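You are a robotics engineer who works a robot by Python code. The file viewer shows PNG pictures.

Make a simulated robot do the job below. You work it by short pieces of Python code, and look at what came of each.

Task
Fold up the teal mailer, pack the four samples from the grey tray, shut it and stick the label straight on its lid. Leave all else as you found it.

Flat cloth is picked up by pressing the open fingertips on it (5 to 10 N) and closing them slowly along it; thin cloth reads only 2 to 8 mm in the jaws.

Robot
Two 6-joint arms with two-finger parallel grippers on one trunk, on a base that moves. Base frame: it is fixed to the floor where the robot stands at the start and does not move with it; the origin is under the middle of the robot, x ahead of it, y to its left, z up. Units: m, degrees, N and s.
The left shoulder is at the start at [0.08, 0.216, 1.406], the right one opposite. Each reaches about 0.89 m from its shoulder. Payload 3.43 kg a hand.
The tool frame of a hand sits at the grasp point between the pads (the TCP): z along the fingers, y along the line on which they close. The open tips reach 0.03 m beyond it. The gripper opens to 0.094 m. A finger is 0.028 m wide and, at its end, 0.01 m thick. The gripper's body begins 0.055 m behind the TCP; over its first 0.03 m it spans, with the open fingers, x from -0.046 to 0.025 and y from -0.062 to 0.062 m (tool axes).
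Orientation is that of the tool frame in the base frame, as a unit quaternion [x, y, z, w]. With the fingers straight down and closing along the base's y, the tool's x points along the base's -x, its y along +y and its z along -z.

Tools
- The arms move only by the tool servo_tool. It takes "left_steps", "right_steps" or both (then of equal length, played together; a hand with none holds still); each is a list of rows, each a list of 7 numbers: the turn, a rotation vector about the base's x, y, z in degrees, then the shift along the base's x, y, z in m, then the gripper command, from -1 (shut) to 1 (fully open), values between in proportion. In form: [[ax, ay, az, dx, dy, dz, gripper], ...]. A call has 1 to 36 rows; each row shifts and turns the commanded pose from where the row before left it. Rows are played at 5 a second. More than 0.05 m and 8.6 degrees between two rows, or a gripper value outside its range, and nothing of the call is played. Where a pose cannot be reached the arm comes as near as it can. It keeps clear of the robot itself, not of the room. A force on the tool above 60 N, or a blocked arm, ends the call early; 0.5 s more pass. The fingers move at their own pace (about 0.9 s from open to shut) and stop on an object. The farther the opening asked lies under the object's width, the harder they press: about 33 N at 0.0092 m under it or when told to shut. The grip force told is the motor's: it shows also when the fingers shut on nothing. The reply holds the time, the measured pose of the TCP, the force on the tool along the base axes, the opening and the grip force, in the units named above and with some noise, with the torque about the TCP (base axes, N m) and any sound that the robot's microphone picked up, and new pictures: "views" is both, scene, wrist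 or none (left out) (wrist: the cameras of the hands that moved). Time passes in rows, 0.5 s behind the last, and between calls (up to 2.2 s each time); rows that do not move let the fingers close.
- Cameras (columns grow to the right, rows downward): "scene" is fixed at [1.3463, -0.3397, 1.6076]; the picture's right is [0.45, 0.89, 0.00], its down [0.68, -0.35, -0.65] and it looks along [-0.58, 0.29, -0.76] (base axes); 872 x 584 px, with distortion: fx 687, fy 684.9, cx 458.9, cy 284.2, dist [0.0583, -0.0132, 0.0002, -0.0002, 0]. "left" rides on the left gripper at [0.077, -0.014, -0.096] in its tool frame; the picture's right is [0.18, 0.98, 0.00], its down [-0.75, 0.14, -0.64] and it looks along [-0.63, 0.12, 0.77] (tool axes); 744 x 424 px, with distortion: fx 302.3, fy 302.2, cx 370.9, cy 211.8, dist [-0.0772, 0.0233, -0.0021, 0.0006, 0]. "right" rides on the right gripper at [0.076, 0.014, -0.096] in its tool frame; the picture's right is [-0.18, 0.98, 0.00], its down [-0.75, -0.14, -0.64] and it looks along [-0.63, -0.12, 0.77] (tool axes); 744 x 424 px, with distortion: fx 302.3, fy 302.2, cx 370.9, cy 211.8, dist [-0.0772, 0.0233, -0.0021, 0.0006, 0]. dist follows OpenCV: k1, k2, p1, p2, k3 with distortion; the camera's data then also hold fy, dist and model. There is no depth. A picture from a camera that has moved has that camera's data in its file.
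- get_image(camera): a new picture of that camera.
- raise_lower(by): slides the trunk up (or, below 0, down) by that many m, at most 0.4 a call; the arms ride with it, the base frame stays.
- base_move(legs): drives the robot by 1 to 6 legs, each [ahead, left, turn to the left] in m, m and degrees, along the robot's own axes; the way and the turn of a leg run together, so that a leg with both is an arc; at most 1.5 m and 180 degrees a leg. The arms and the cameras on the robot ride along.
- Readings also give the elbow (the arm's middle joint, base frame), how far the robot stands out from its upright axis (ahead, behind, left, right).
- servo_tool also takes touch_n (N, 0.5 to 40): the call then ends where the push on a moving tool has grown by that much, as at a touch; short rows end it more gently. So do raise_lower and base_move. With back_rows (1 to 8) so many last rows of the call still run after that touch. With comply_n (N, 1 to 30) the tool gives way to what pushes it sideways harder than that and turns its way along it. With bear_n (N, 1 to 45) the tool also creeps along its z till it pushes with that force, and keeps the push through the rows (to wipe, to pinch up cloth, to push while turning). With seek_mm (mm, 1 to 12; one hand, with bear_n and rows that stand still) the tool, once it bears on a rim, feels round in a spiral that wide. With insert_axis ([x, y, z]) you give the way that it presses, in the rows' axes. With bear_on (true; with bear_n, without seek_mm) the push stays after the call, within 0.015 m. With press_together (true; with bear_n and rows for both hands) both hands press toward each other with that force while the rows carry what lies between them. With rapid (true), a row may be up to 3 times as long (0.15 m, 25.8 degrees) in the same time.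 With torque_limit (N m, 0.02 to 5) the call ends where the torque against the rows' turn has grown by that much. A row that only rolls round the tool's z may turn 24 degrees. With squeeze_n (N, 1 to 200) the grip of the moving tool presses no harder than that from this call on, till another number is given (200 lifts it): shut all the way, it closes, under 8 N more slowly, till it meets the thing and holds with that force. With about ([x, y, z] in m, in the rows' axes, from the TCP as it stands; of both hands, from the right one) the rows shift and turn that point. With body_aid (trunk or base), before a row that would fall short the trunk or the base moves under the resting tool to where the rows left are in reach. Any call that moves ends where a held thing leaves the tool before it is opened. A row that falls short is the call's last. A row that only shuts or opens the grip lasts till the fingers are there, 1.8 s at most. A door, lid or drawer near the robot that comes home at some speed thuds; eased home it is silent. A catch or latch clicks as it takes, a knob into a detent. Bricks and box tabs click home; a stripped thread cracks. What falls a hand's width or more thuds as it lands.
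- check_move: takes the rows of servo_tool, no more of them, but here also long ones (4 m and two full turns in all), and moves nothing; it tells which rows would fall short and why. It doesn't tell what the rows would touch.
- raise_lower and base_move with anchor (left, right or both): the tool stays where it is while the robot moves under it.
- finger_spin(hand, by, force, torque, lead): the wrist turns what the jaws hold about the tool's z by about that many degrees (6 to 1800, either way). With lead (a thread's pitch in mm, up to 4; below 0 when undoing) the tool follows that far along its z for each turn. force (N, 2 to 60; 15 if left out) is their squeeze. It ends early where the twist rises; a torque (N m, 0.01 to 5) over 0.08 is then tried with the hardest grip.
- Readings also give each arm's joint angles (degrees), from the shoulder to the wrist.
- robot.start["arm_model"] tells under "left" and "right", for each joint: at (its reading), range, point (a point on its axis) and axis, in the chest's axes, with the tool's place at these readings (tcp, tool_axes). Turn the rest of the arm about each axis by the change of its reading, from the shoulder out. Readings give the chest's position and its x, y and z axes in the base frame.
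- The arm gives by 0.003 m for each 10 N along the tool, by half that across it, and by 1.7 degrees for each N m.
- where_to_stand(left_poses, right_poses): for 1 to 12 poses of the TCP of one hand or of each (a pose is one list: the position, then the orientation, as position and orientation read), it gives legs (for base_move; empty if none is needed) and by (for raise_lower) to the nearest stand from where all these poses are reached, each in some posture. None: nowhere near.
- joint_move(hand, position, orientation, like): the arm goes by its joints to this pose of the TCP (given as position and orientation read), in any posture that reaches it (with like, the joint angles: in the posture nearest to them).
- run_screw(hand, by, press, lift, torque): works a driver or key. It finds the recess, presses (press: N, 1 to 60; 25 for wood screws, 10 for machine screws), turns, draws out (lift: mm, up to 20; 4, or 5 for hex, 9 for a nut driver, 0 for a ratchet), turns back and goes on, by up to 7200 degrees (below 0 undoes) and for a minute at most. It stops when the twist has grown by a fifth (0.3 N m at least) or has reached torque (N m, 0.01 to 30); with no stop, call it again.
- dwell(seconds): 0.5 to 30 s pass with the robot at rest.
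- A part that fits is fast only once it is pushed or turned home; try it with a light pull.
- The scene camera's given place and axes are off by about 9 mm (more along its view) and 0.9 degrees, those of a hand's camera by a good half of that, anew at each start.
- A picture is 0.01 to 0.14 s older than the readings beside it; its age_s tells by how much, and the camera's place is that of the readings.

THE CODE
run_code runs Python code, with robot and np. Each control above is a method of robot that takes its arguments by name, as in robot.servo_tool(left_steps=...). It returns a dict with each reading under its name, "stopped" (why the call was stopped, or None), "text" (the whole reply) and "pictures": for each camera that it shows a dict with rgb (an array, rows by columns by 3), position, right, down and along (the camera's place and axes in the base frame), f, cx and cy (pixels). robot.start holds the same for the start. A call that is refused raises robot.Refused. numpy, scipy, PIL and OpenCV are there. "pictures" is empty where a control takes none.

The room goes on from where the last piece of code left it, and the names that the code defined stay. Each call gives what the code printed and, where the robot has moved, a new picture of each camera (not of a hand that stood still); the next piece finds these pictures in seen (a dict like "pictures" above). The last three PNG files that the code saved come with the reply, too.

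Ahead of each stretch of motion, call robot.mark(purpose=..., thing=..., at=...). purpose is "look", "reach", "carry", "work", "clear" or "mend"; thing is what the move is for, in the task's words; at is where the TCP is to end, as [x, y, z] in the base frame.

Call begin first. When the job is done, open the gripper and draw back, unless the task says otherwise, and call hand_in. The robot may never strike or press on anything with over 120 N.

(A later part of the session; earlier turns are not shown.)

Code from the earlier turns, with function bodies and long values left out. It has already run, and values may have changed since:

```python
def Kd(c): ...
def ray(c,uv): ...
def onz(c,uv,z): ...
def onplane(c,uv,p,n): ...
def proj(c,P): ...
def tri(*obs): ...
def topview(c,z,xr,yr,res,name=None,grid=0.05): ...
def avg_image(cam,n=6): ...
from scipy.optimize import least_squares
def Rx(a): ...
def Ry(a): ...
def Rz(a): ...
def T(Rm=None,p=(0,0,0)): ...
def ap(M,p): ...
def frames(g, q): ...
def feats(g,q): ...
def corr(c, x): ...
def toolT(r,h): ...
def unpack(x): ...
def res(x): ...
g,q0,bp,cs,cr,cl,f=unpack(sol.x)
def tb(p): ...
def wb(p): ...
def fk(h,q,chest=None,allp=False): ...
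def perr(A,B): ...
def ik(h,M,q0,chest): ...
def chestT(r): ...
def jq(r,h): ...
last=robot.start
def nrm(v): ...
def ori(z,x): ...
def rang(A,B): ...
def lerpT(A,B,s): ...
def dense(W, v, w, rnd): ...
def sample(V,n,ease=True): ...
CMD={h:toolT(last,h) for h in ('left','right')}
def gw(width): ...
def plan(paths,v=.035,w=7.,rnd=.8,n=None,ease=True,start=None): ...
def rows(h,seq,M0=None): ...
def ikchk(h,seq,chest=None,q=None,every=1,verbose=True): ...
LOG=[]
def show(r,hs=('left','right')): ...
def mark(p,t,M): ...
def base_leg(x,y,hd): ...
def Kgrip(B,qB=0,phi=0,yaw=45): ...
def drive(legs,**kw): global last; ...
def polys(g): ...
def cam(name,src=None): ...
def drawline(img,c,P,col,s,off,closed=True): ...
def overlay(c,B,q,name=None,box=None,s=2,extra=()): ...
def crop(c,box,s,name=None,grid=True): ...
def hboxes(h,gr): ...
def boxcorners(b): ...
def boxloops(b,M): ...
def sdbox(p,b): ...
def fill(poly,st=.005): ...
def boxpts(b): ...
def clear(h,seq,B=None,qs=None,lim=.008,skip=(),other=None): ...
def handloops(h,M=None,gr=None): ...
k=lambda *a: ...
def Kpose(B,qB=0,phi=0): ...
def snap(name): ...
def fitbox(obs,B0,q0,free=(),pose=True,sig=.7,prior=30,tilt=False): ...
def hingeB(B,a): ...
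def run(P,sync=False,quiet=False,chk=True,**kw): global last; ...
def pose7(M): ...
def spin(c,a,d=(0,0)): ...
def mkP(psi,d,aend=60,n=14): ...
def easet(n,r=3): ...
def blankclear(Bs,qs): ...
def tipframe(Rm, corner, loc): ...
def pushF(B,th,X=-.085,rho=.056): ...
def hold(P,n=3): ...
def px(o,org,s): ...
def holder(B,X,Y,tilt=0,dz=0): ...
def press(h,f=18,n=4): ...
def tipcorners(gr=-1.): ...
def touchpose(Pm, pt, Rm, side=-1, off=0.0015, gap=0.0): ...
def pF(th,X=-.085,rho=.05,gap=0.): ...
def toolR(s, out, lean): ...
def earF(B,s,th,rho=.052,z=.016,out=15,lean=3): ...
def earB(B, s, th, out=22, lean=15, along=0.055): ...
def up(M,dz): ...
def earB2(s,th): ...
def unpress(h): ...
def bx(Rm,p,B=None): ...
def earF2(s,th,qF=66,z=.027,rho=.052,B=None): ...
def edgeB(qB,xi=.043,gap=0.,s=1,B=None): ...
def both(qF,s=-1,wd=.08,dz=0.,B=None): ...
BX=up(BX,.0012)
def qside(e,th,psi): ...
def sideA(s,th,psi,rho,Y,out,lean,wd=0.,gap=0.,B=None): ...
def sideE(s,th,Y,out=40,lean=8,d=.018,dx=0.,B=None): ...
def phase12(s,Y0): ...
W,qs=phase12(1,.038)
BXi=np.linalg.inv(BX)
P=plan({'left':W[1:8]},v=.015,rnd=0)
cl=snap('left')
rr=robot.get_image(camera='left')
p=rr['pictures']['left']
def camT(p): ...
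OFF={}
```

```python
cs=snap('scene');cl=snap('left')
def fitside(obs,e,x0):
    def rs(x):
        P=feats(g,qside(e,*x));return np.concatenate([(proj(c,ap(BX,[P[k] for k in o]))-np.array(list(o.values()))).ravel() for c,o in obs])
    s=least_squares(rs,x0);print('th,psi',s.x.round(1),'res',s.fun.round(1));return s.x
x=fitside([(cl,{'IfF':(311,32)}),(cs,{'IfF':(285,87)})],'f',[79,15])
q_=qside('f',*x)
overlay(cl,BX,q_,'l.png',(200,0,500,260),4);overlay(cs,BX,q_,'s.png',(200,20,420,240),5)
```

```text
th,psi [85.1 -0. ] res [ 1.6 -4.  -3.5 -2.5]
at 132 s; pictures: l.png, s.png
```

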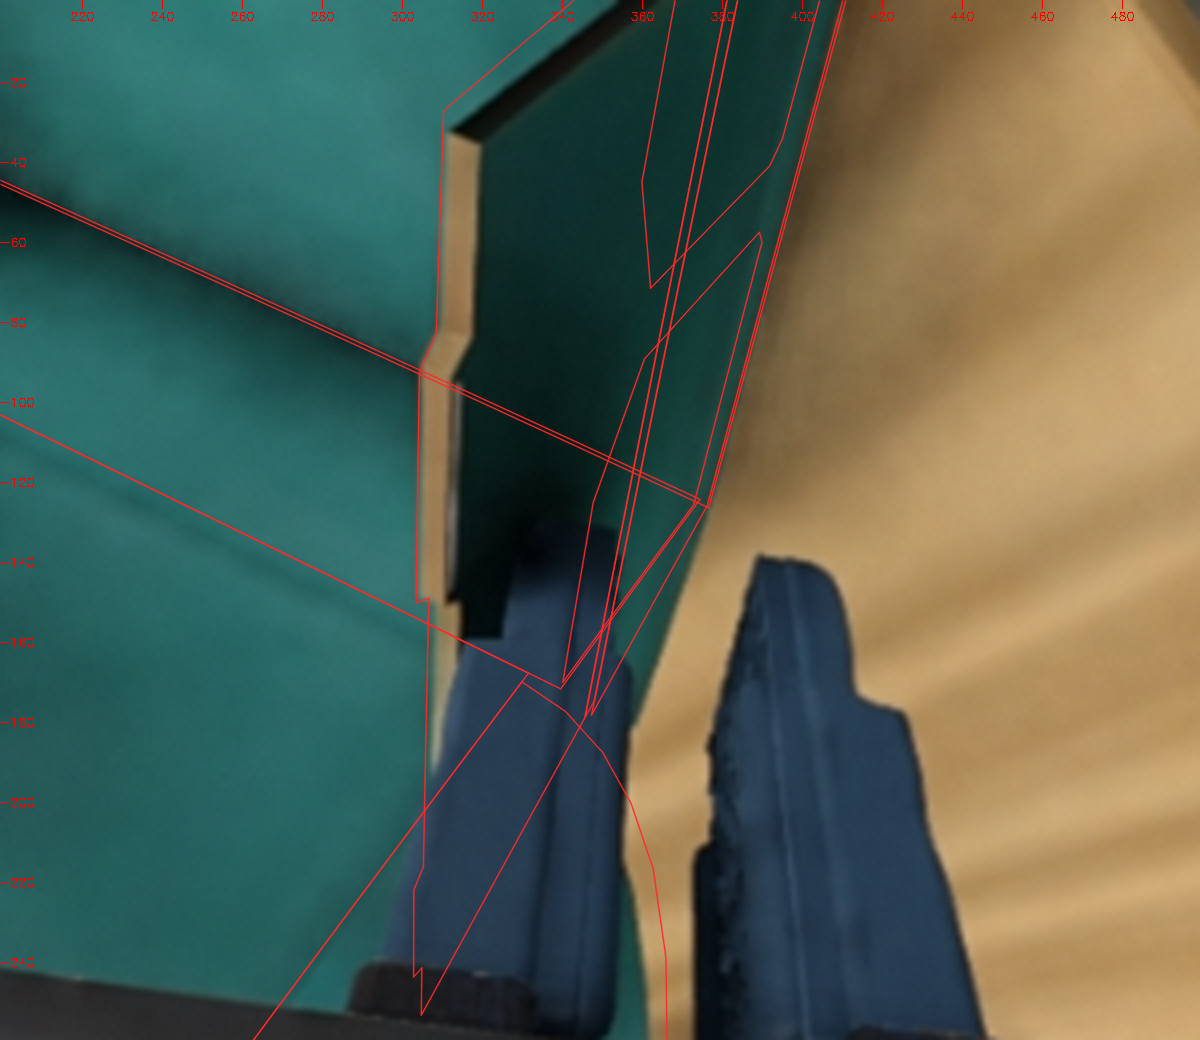

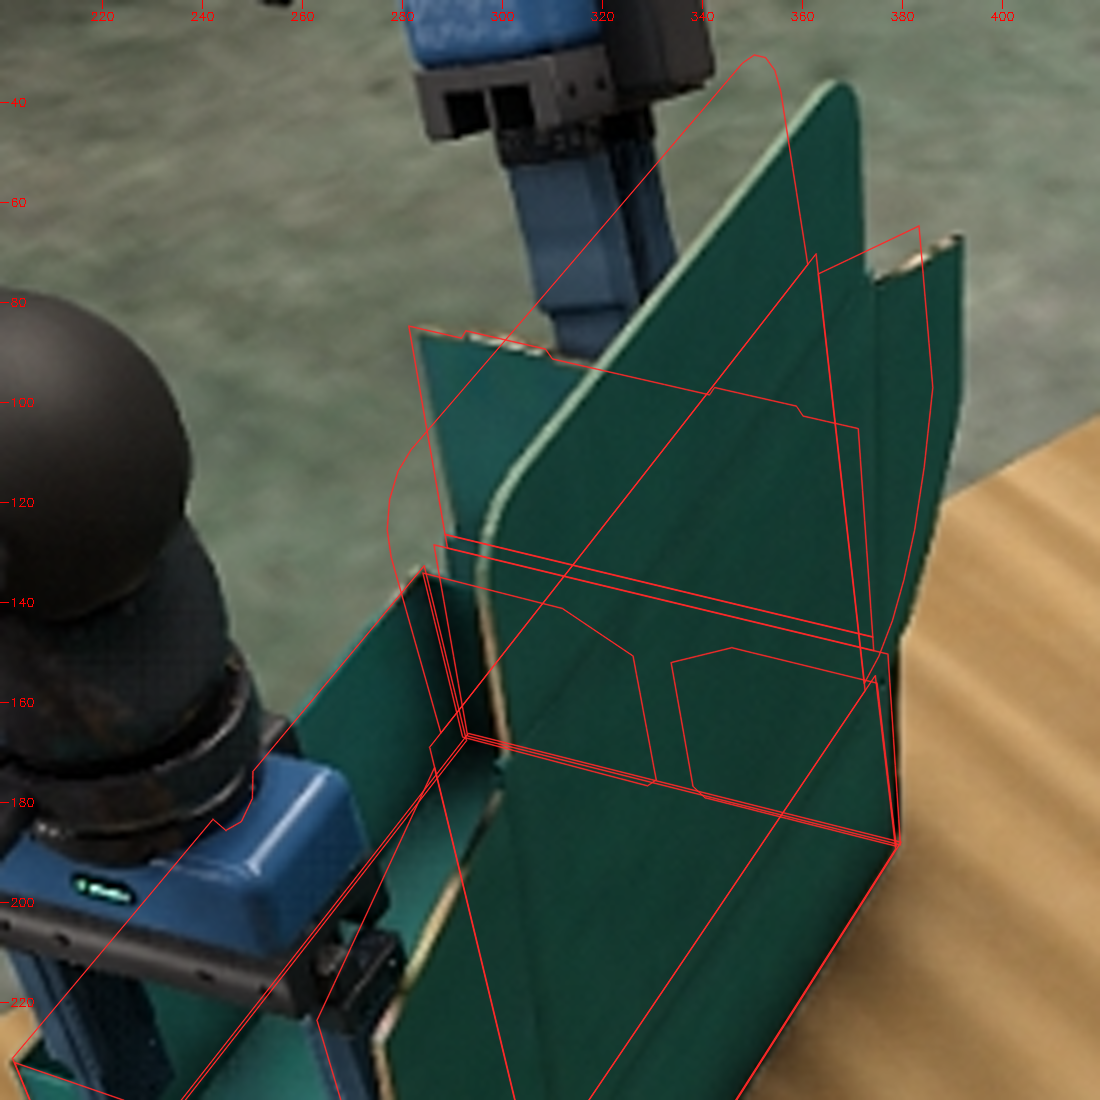

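```python
CMD['left']=T(None,(.0007,-.0003,.0005))@toolT(last,'left')
P=plan({'left':W[8:]},v=.012,rnd=0)
print(len(P['left']))
mark('work','left inner wall of the mailer',W[-1][0])
r=run(P)
cl=snap('left');cs=snap('scene');overlay(cl,BX,qs[-1],'l.png',None,2);overlay(cs,BX,qs[-1],'s.png',(160,20,420,300),4)
```

```text
11
stopped: None t 134.8
left tab [0.0733 0.31   0.9185] dev [-0.7 -1.   0.1] 0.4deg F(tab) [-1.9 -0.5  2.2] M [-0.07 -0.04 -0.05] w 0.0676 gf 0.2 q [-21.  -0. 110.  -8. -93.  26.]
right tab [0.1792 0.0987 0.906 ] dev [ 0.5 -0.   0.3] 0.7deg F(tab) [-3.3 -2.1 23. ] M [ 0.11 -0.3  -0.05] w 0.0775 gf 0.0 q [ -11.   11.   95.    0. -105.  -86.]
  | left joints allow a turn about the tool's z of: [190.0, -140.0]
at 135 s; pictures: scene, left, l.png, s.png
```

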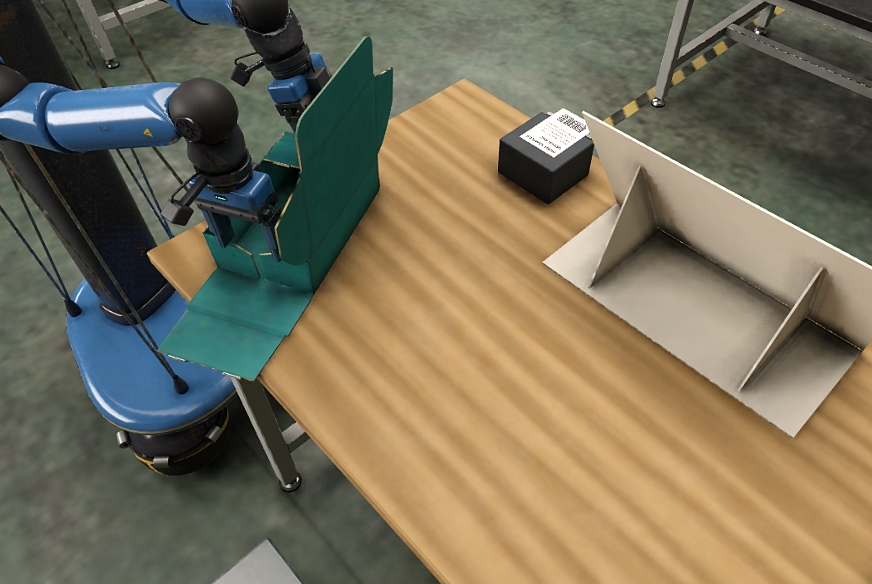

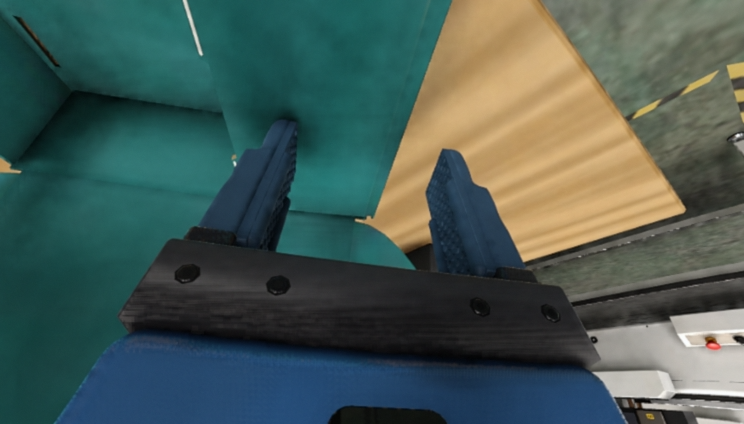

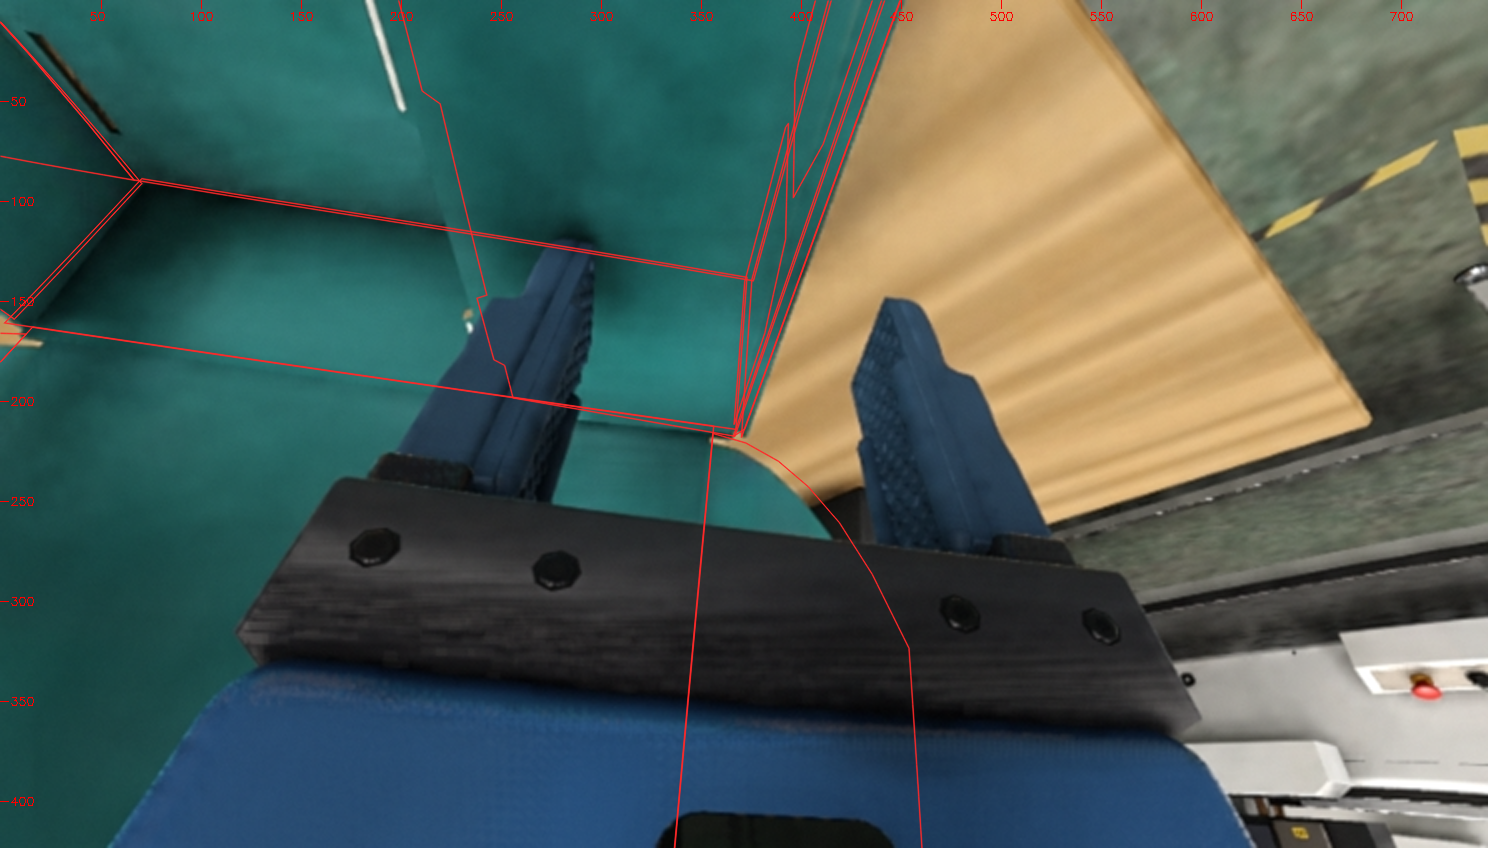

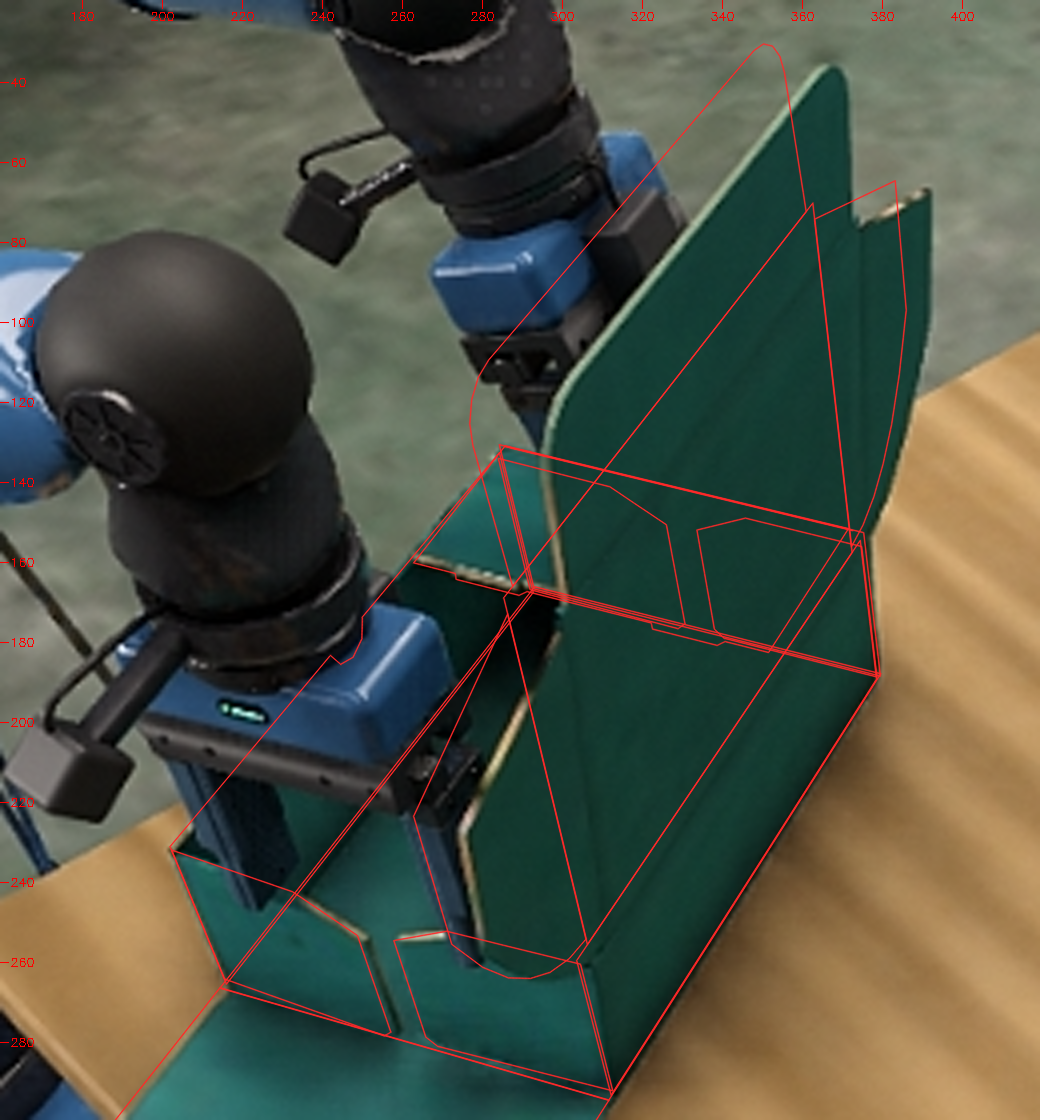

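```python
def sideG(s,psi,rho,Y,gap,lean=18,B=None):
    B=BX if B is None else B
    M0,_=sideA(s,90,psi,rho,Y,0,lean,0.,B=B);xin=s*(np.linalg.inv(B)@M0)[0,3]
    wd=.1288+gap-xin
    return sideA(s,90,psi,rho,Y,0,lean,wd,B=B)
def phase3(s,Y=-.012,lean=18):
    W=[];qs=[];e='f' if s>0 else 'n'
    for psi,rho,gap in ((106,.0485,.013),(122,.0495,.007),(138,.051,.003),(154,.0525,.001),(168,.054,0.)):
        W.append(sideG(s,psi,rho,Y,gap,lean));qs.append(qside(e,90,psi))
    Mb=np.linalg.inv(BX)@W[-1][0];Mb[0,3]=s*.1232;Mb[2,3]-=.002
    W.append((BX@Mb,gw(.010)));qs.append(qside(e,90,180))
    return W,qs
W3,q3=phase3(1)
for M,gr in [W[-1]]+W3: print((BXi@M)[:3,3].round(4),round((gr+1)*.047,4))
clear('left',W3,BX,q3,other=(toolT(last,'right'),gw(.078)));ikchk('left',W3)
P=plan({'left':W3},v=.006,rnd=0);print(len(P['left']))
for M,gr in P['left']: print((BXi@M)[:3,3].round(4),round((gr+1)*.047,4))
```

```text
[ 0.1127 -0.0027  0.1162] 0.068
[ 0.1097 -0.0027  0.1048] 0.0642
[ 0.1075 -0.0027  0.091 ] 0.0566
[ 0.1082 -0.0027  0.0772] 0.0472
[ 0.112  -0.0027  0.0649] 0.0357
[ 0.1172 -0.0027  0.0563] 0.0231
[ 0.1232 -0.0027  0.0543] 0.01
left close: tip-/If -0@5, fin-/If -0@5, fin+/Sf -0@5, tip+/Sf -0@5, fin-/Tf 1@5, fin+/Tf 1@5, tip+/Bf 3@5, fin+/Bf 3@5, fin+/Ff 4@5, tip+/Ff 4@5, fin-/Ff 4@5, tip-/Ff 4@5, tip+/Tf 5@2, tip-/Bf 5@5, fin-/Bf 5@5
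left maxerr mm 0.0@3 min [-21.  -2. 100.  -9. -91.  27.] max [-19.  -0. 108.  -8. -82.  28.] end [-19.  -2. 100.  -8. -82.  27.] jump 2
14
[ 0.1124 -0.0027  0.1149] 0.0676
[ 0.1115 -0.0027  0.1116] 0.0665
[ 0.1101 -0.0027  0.1063] 0.0647
[ 0.109  -0.0027  0.1004] 0.0618
[ 0.108  -0.0027  0.0944] 0.0585
[ 0.1076 -0.0027  0.0884] 0.0548
[ 0.1079 -0.0027  0.0824] 0.0508
[ 0.1084 -0.0027  0.0764] 0.0465
[ 0.1102 -0.0027  0.0706] 0.0411
[ 0.112  -0.0027  0.0648] 0.0356
[ 0.1152 -0.0027  0.0597] 0.0281
[ 0.1186 -0.0027  0.0558] 0.0201
[ 0.1219 -0.0027  0.0547] 0.0129
[ 0.1232 -0.0027  0.0543] 0.01
at 135 s; pictures: none, as the robot has not moved
```

```python
P['left']+=[(P['left'][-1][0],gw(.004)),(P['left'][-1][0],-1.),(P['left'][-1][0],-1.)]
mark('work','left inner wall of the mailer',W3[-1][0])
r=run(P,squeeze_n=25)
cl=snap('left');cs=snap('scene');overlay(cl,BX,q3[-1],'l.png',None,2);overlay(cs,BX,q3[-1],'s.png',(160,20,420,300),4)
```

```text
stopped: None t 138.3
left tab [0.0731 0.3156 0.8665] dev [ 3.8 -4.7 10. ] 2.2deg F(tab) [ 2.7 -7.3 20.7] M [-0.84 -0.3   0.01] w 0.0232 gf 19.4 q [-19.  -2. 102.  -6. -82.  26.]
right tab [0.1793 0.0981 0.9059] dev [ 0.6 -0.7  0.2] 0.6deg F(tab) [-3.5 -0.7 24.8] M [ 0.13 -0.18  0.  ] w 0.0775 gf 0.0 q [ -11.   12.   94.    0. -105.  -86.]
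  | left_mean force: [4.77, -6.04, 20.84]
  | right_mean force: [-2.84, -1.01, 25.15]
  | left joints allow a turn about the tool's z of: [190.0, -140.0]
at 138 s; pictures: scene, left, l.png, s.png
```

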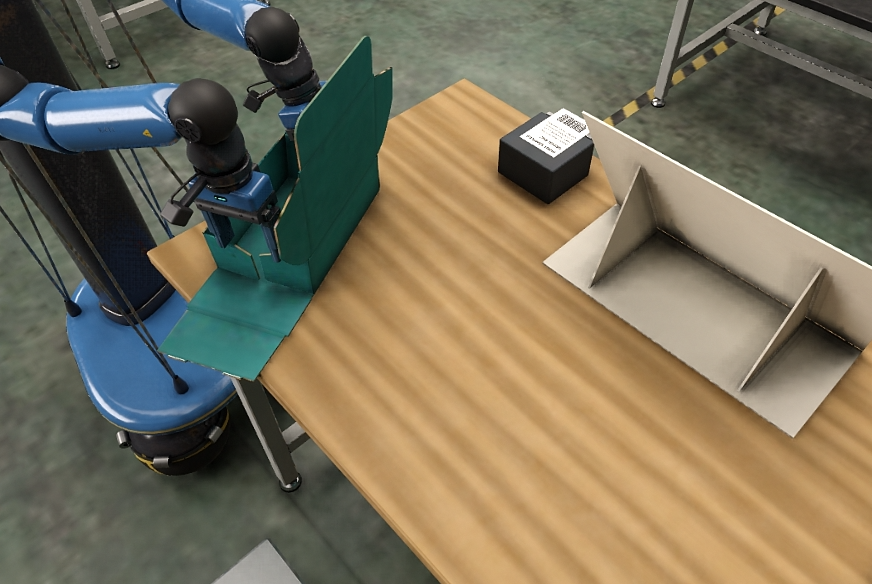

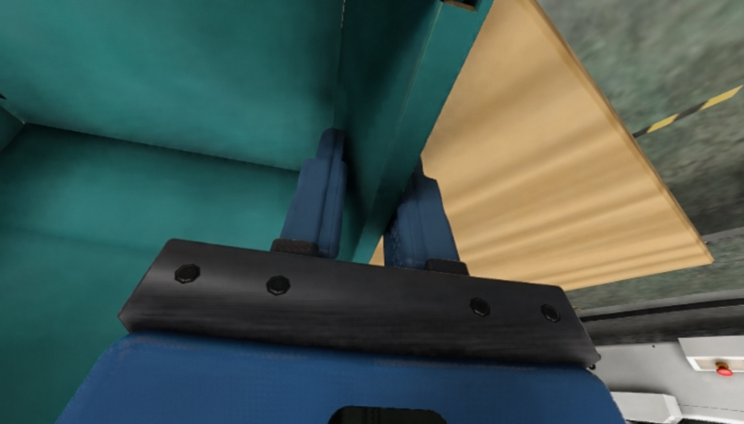

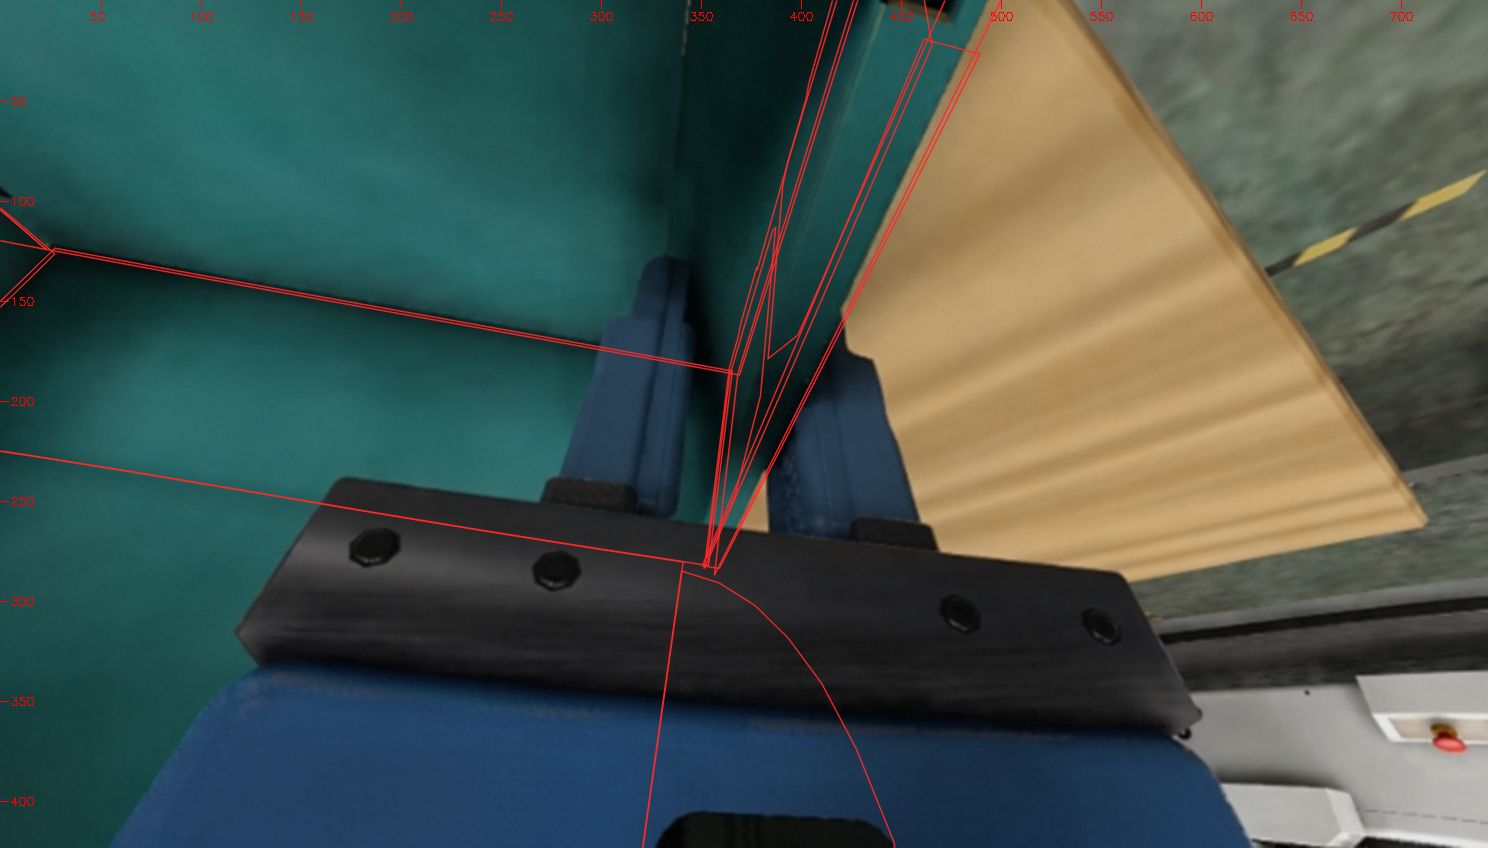

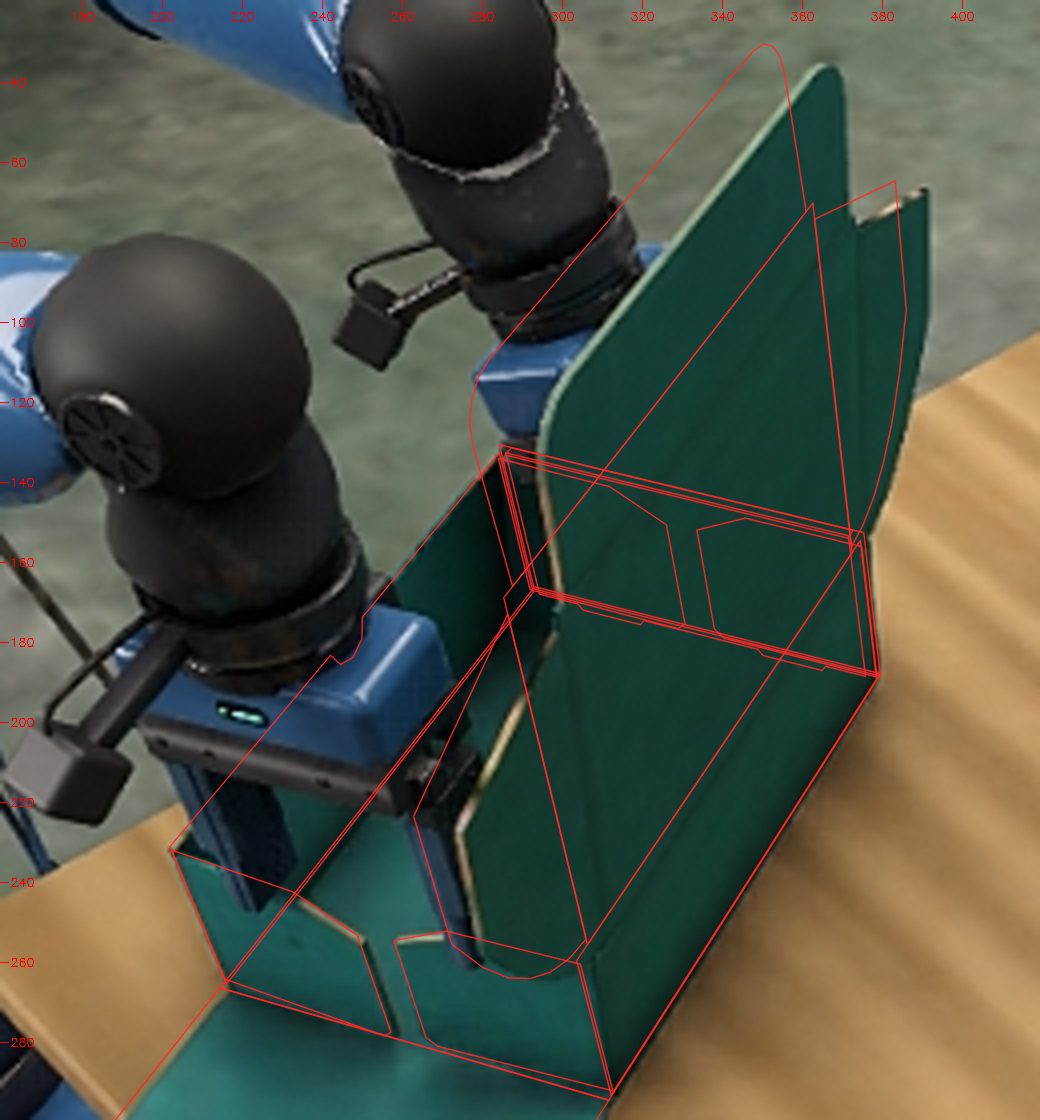

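```python
M=up(CMD['left'],.012)
P=hold(plan({'left':[M]},n=4),4)
mark('work','left inner wall of the mailer',M)
r=run(P)
print((BXi@toolT(r,'left'))[:3,3])
cl=snap('left');overlay(cl,BX,q3[-1],'l.png',(250,0,550,300),4)
```

```text
stopped: None t 140.5
left tab [0.0719 0.3189 0.8694] dev [ 2.6 -1.4  0.9] 2.0deg F(tab) [ 5.8 -3.6  1.7] M [-0.78 -0.57  0.13] w 0.0208 gf 20.9 q [-18.  -2. 103.  -6. -83.  26.]
right tab [0.1793 0.099  0.9051] dev [ 0.6  0.2 -0.6] 0.5deg F(tab) [-5.  -1.7 23.5] M [ 0.14 -0.32  0.07] w 0.0776 gf 0.0 q [ -11.   11.   95.    0. -105.  -86.]
  | left_mean force: [7.3, -4.59, 0.85]
  | right_mean force: [-3.91, -3.18, 23.66]
  | left joints allow a turn about the tool's z of: [190.0, -140.0]
[ 0.1208 -0.0044  0.0672]
at 141 s; pictures: scene, l.png
```

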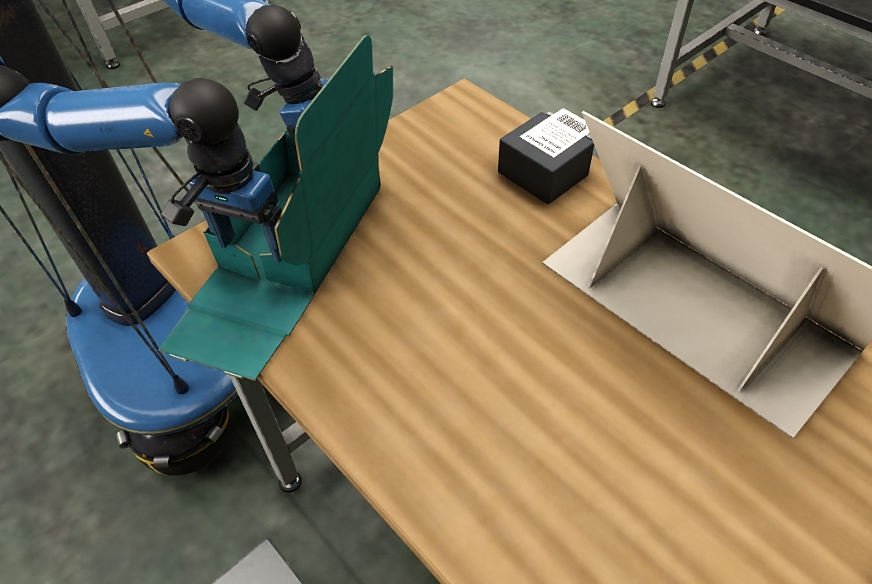

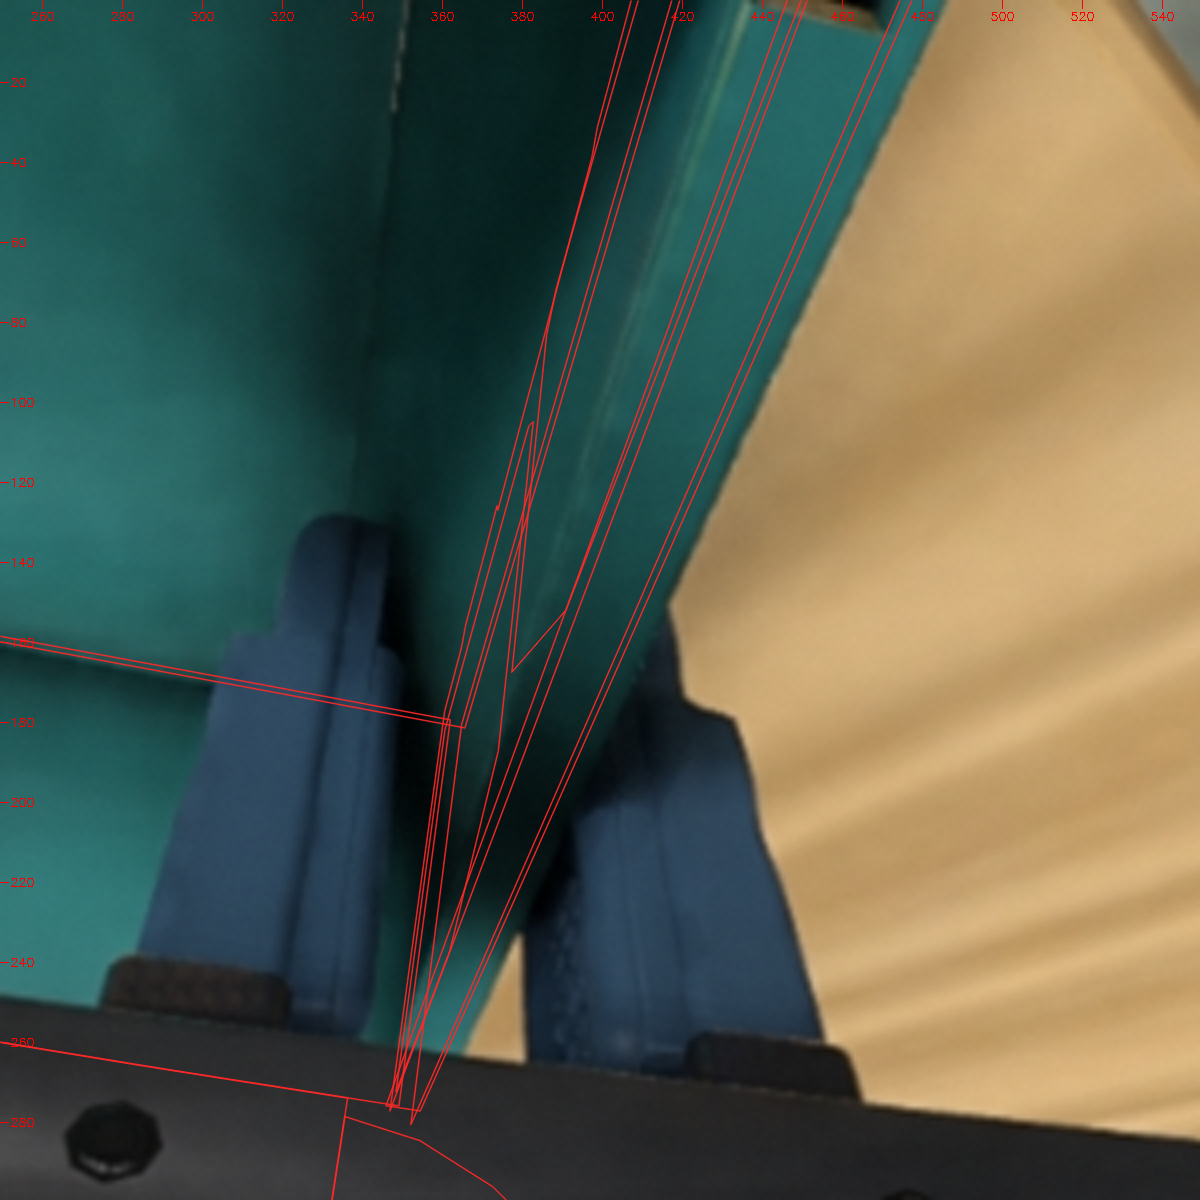

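```python
def onb(c,uv,ax,val,B=None):
    B=BX if B is None else B
    return ap(np.linalg.inv(B),onplane(c,uv,ap(B,np.eye(3)[ax]*val),B[:3,ax]))
im=cl['rgb'].astype(float);im=np.clip((im/255)**.55*255,0,255).astype(np.uint8)
crop(im,(280,0,520,200),5,'l.png')
cs=snap('scene');crop(np.clip((cs['rgb']/255)**.55*255,0,255).astype(np.uint8),(250,110,330,200),10,'s.png')
cr=snap('right');overlay(cr,BX,q3[-1],'r.png',None,2)
for uv in ((350.5,5),(348,27),(341,85)): print(onb(cl,uv,2,0.))
for uv in ((441,3),(470,8),(485,0)): print(onb(cl,uv,1,.078))
```

```text
[0.0983 0.036  0.    ]
[0.0984 0.0266 0.    ]
[ 0.0986 -0.0044  0.    ]
[0.1186 0.078  0.0833]
[0.1238 0.078  0.0822]
[0.1271 0.078  0.0773]
at 141 s; pictures: l.png, s.png, r.png
```

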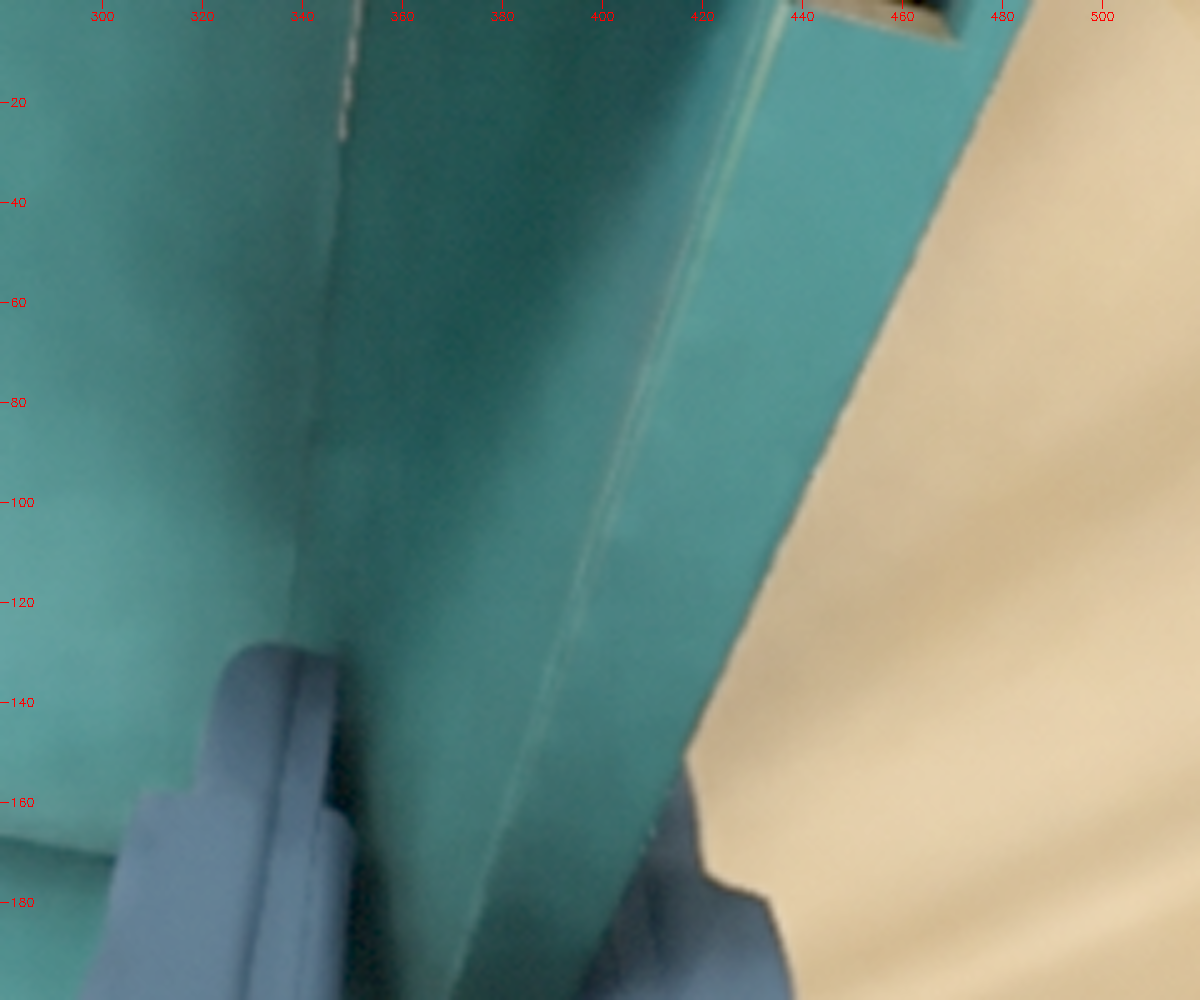

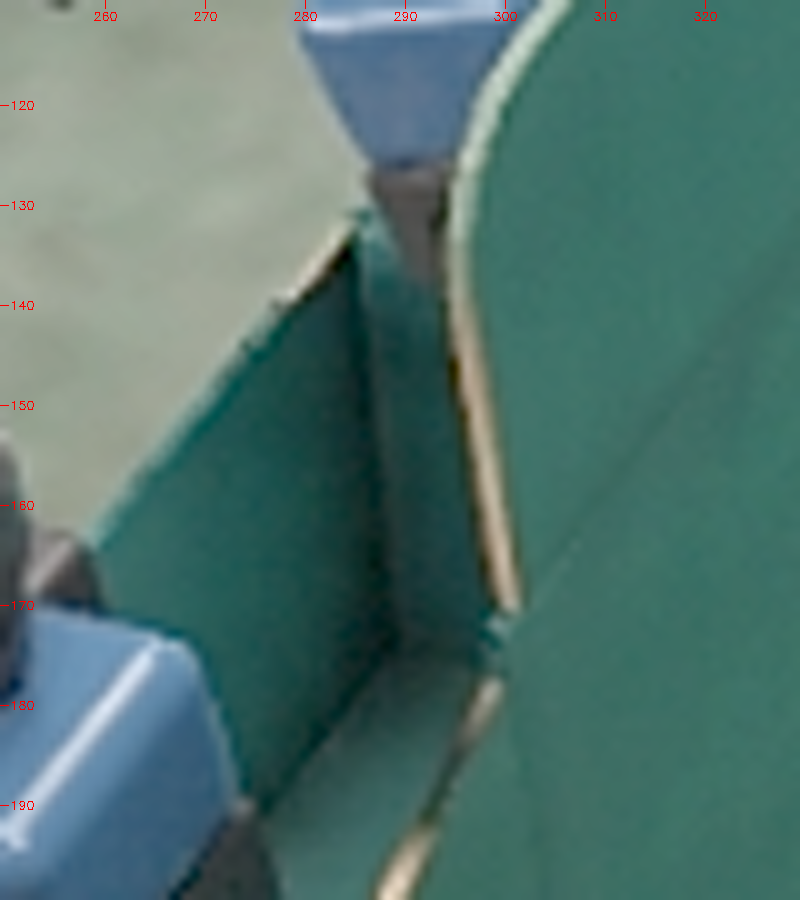

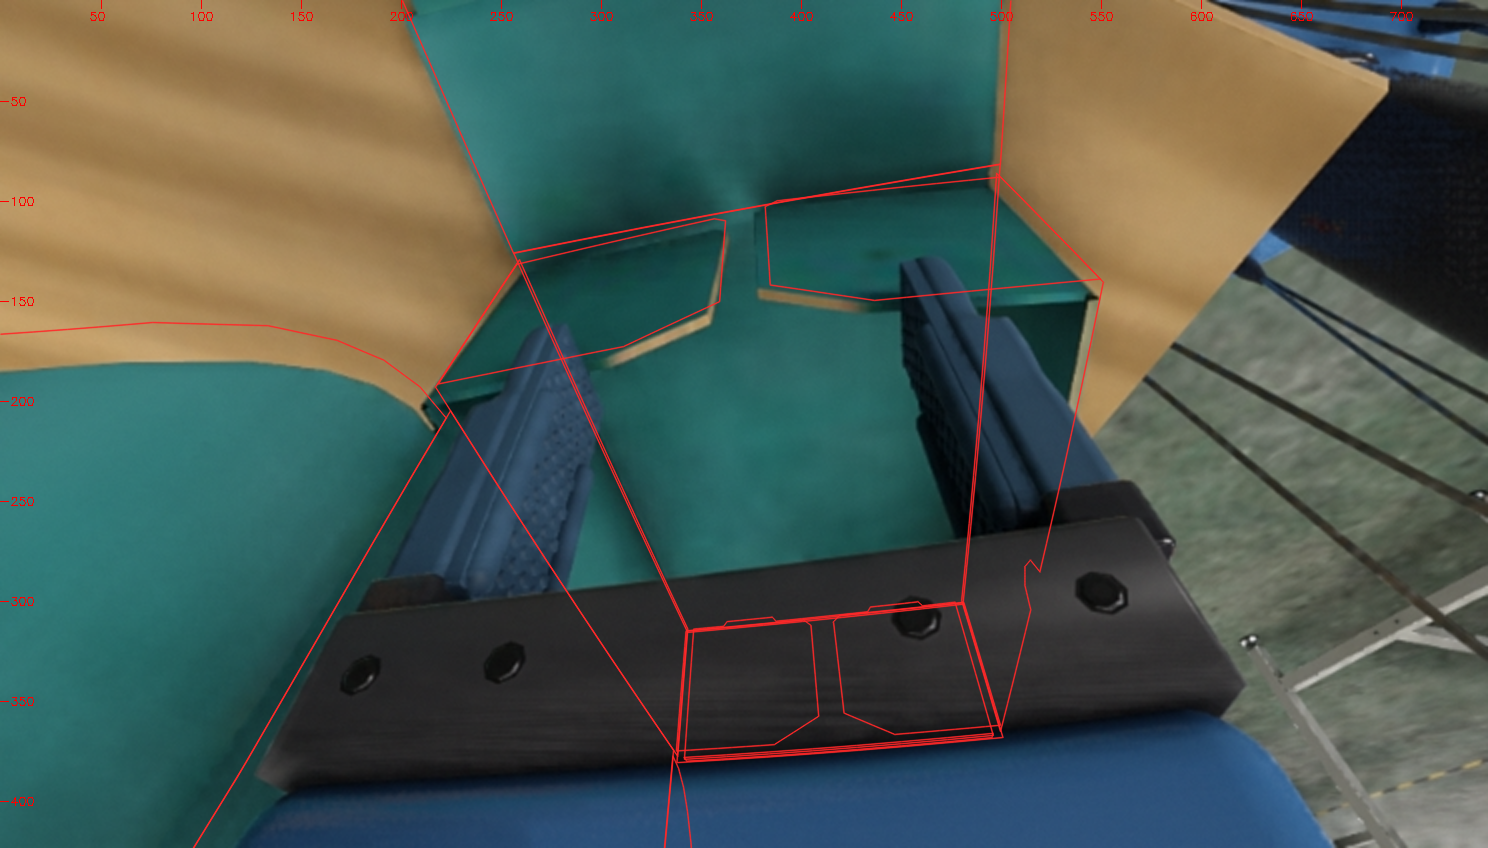

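```python
Rl=toolR(1,0,18)
def wallpose(s,X,z,Y=-.003,lean=18,out=0,B=None): return (BX if B is None else B)@T(toolR(s,out,lean),(s*X,Y,z))
A=(wallpose(1,.1175,.066),gw(.034));B_=(wallpose(1,.1165,.046),gw(.035));C_=(wallpose(1,.1245,.0465),-1.)
seq=[(lerpT(CMD['left'],A[0],.3),A[1]),(lerpT(CMD['left'],A[0],.8),A[1]),A]
seq+=[(lerpT(A[0],B_[0],t),A[1]) for t in (.2,.5,.8,1)]
seq+=[(lerpT(B_[0],C_[0],t),-1.) for t in (0,.05,.2,.45,.7,.9,1,1,1)]
clear('left',[B_,(C_[0],gw(.015))],BX,[qside('f',90,166),qside('f',90,180)]);ikchk('left',seq)
mark('work','left inner wall of the mailer',C_[0])
r=run({'left':seq},squeeze_n=200)
print((BXi@toolT(r,'left'))[:3,3])
cl=snap('left');overlay(cl,BX,q3[-1],'l.png',(250,0,550,300),4)
```

```text
left close: tip-/If 1@1, fin-/If 1@1, fin-/Tf 2@1, fin+/Sf 4@1, tip+/Sf 4@1, tip-/Ff 5@1, fin-/Ff 5@1, fin+/Tf 5@1, car-/Tf 6@1, tip-/Bf 6@1, fin-/Bf 6@1, tip+/Bf 7@1, fin+/Bf 7@1, car-/If 7@1, car+/Tf 8@1, fin+/Ff 8@1, tip+/Ff 8@1, car+/Sf 8@1
left maxerr mm 0.0@9 min [-20.  -2.  98.  -8. -84.  26.] max [-19.  -2. 102.  -8. -81.  28.] end [-19.  -2.  99.  -8. -81.  26.] jump 1
stopped: None t 144.7
left tab [0.0704 0.3202 0.8478] dev [ 1.3 -1.4 -0.9] 0.5deg F(tab) [ 2.7 -5.1  0.3] M [-0.15 -0.07  0.19] w 0.0134 gf 32.5 q [-19.  -2.  99.  -8. -81.  27.]
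right tab [0.1794 0.0993 0.905 ] dev [ 0.7  0.5 -0.7] 0.6deg F(tab) [-4.6 -0.2 23.7] M [ 0.16 -0.23  0.03] w 0.0775 gf 0.1 q [ -11.   11.   95.    0. -105.  -86.]
  | left_mean force: [3.27, -3.28, 0.27]
  | right_mean force: [-3.77, -1.37, 24.04]
  | left joints allow a turn about the tool's z of: [190.0, -140.0]
[ 0.1226 -0.0036  0.0456]
at 145 s; pictures: scene, left, l.png
```

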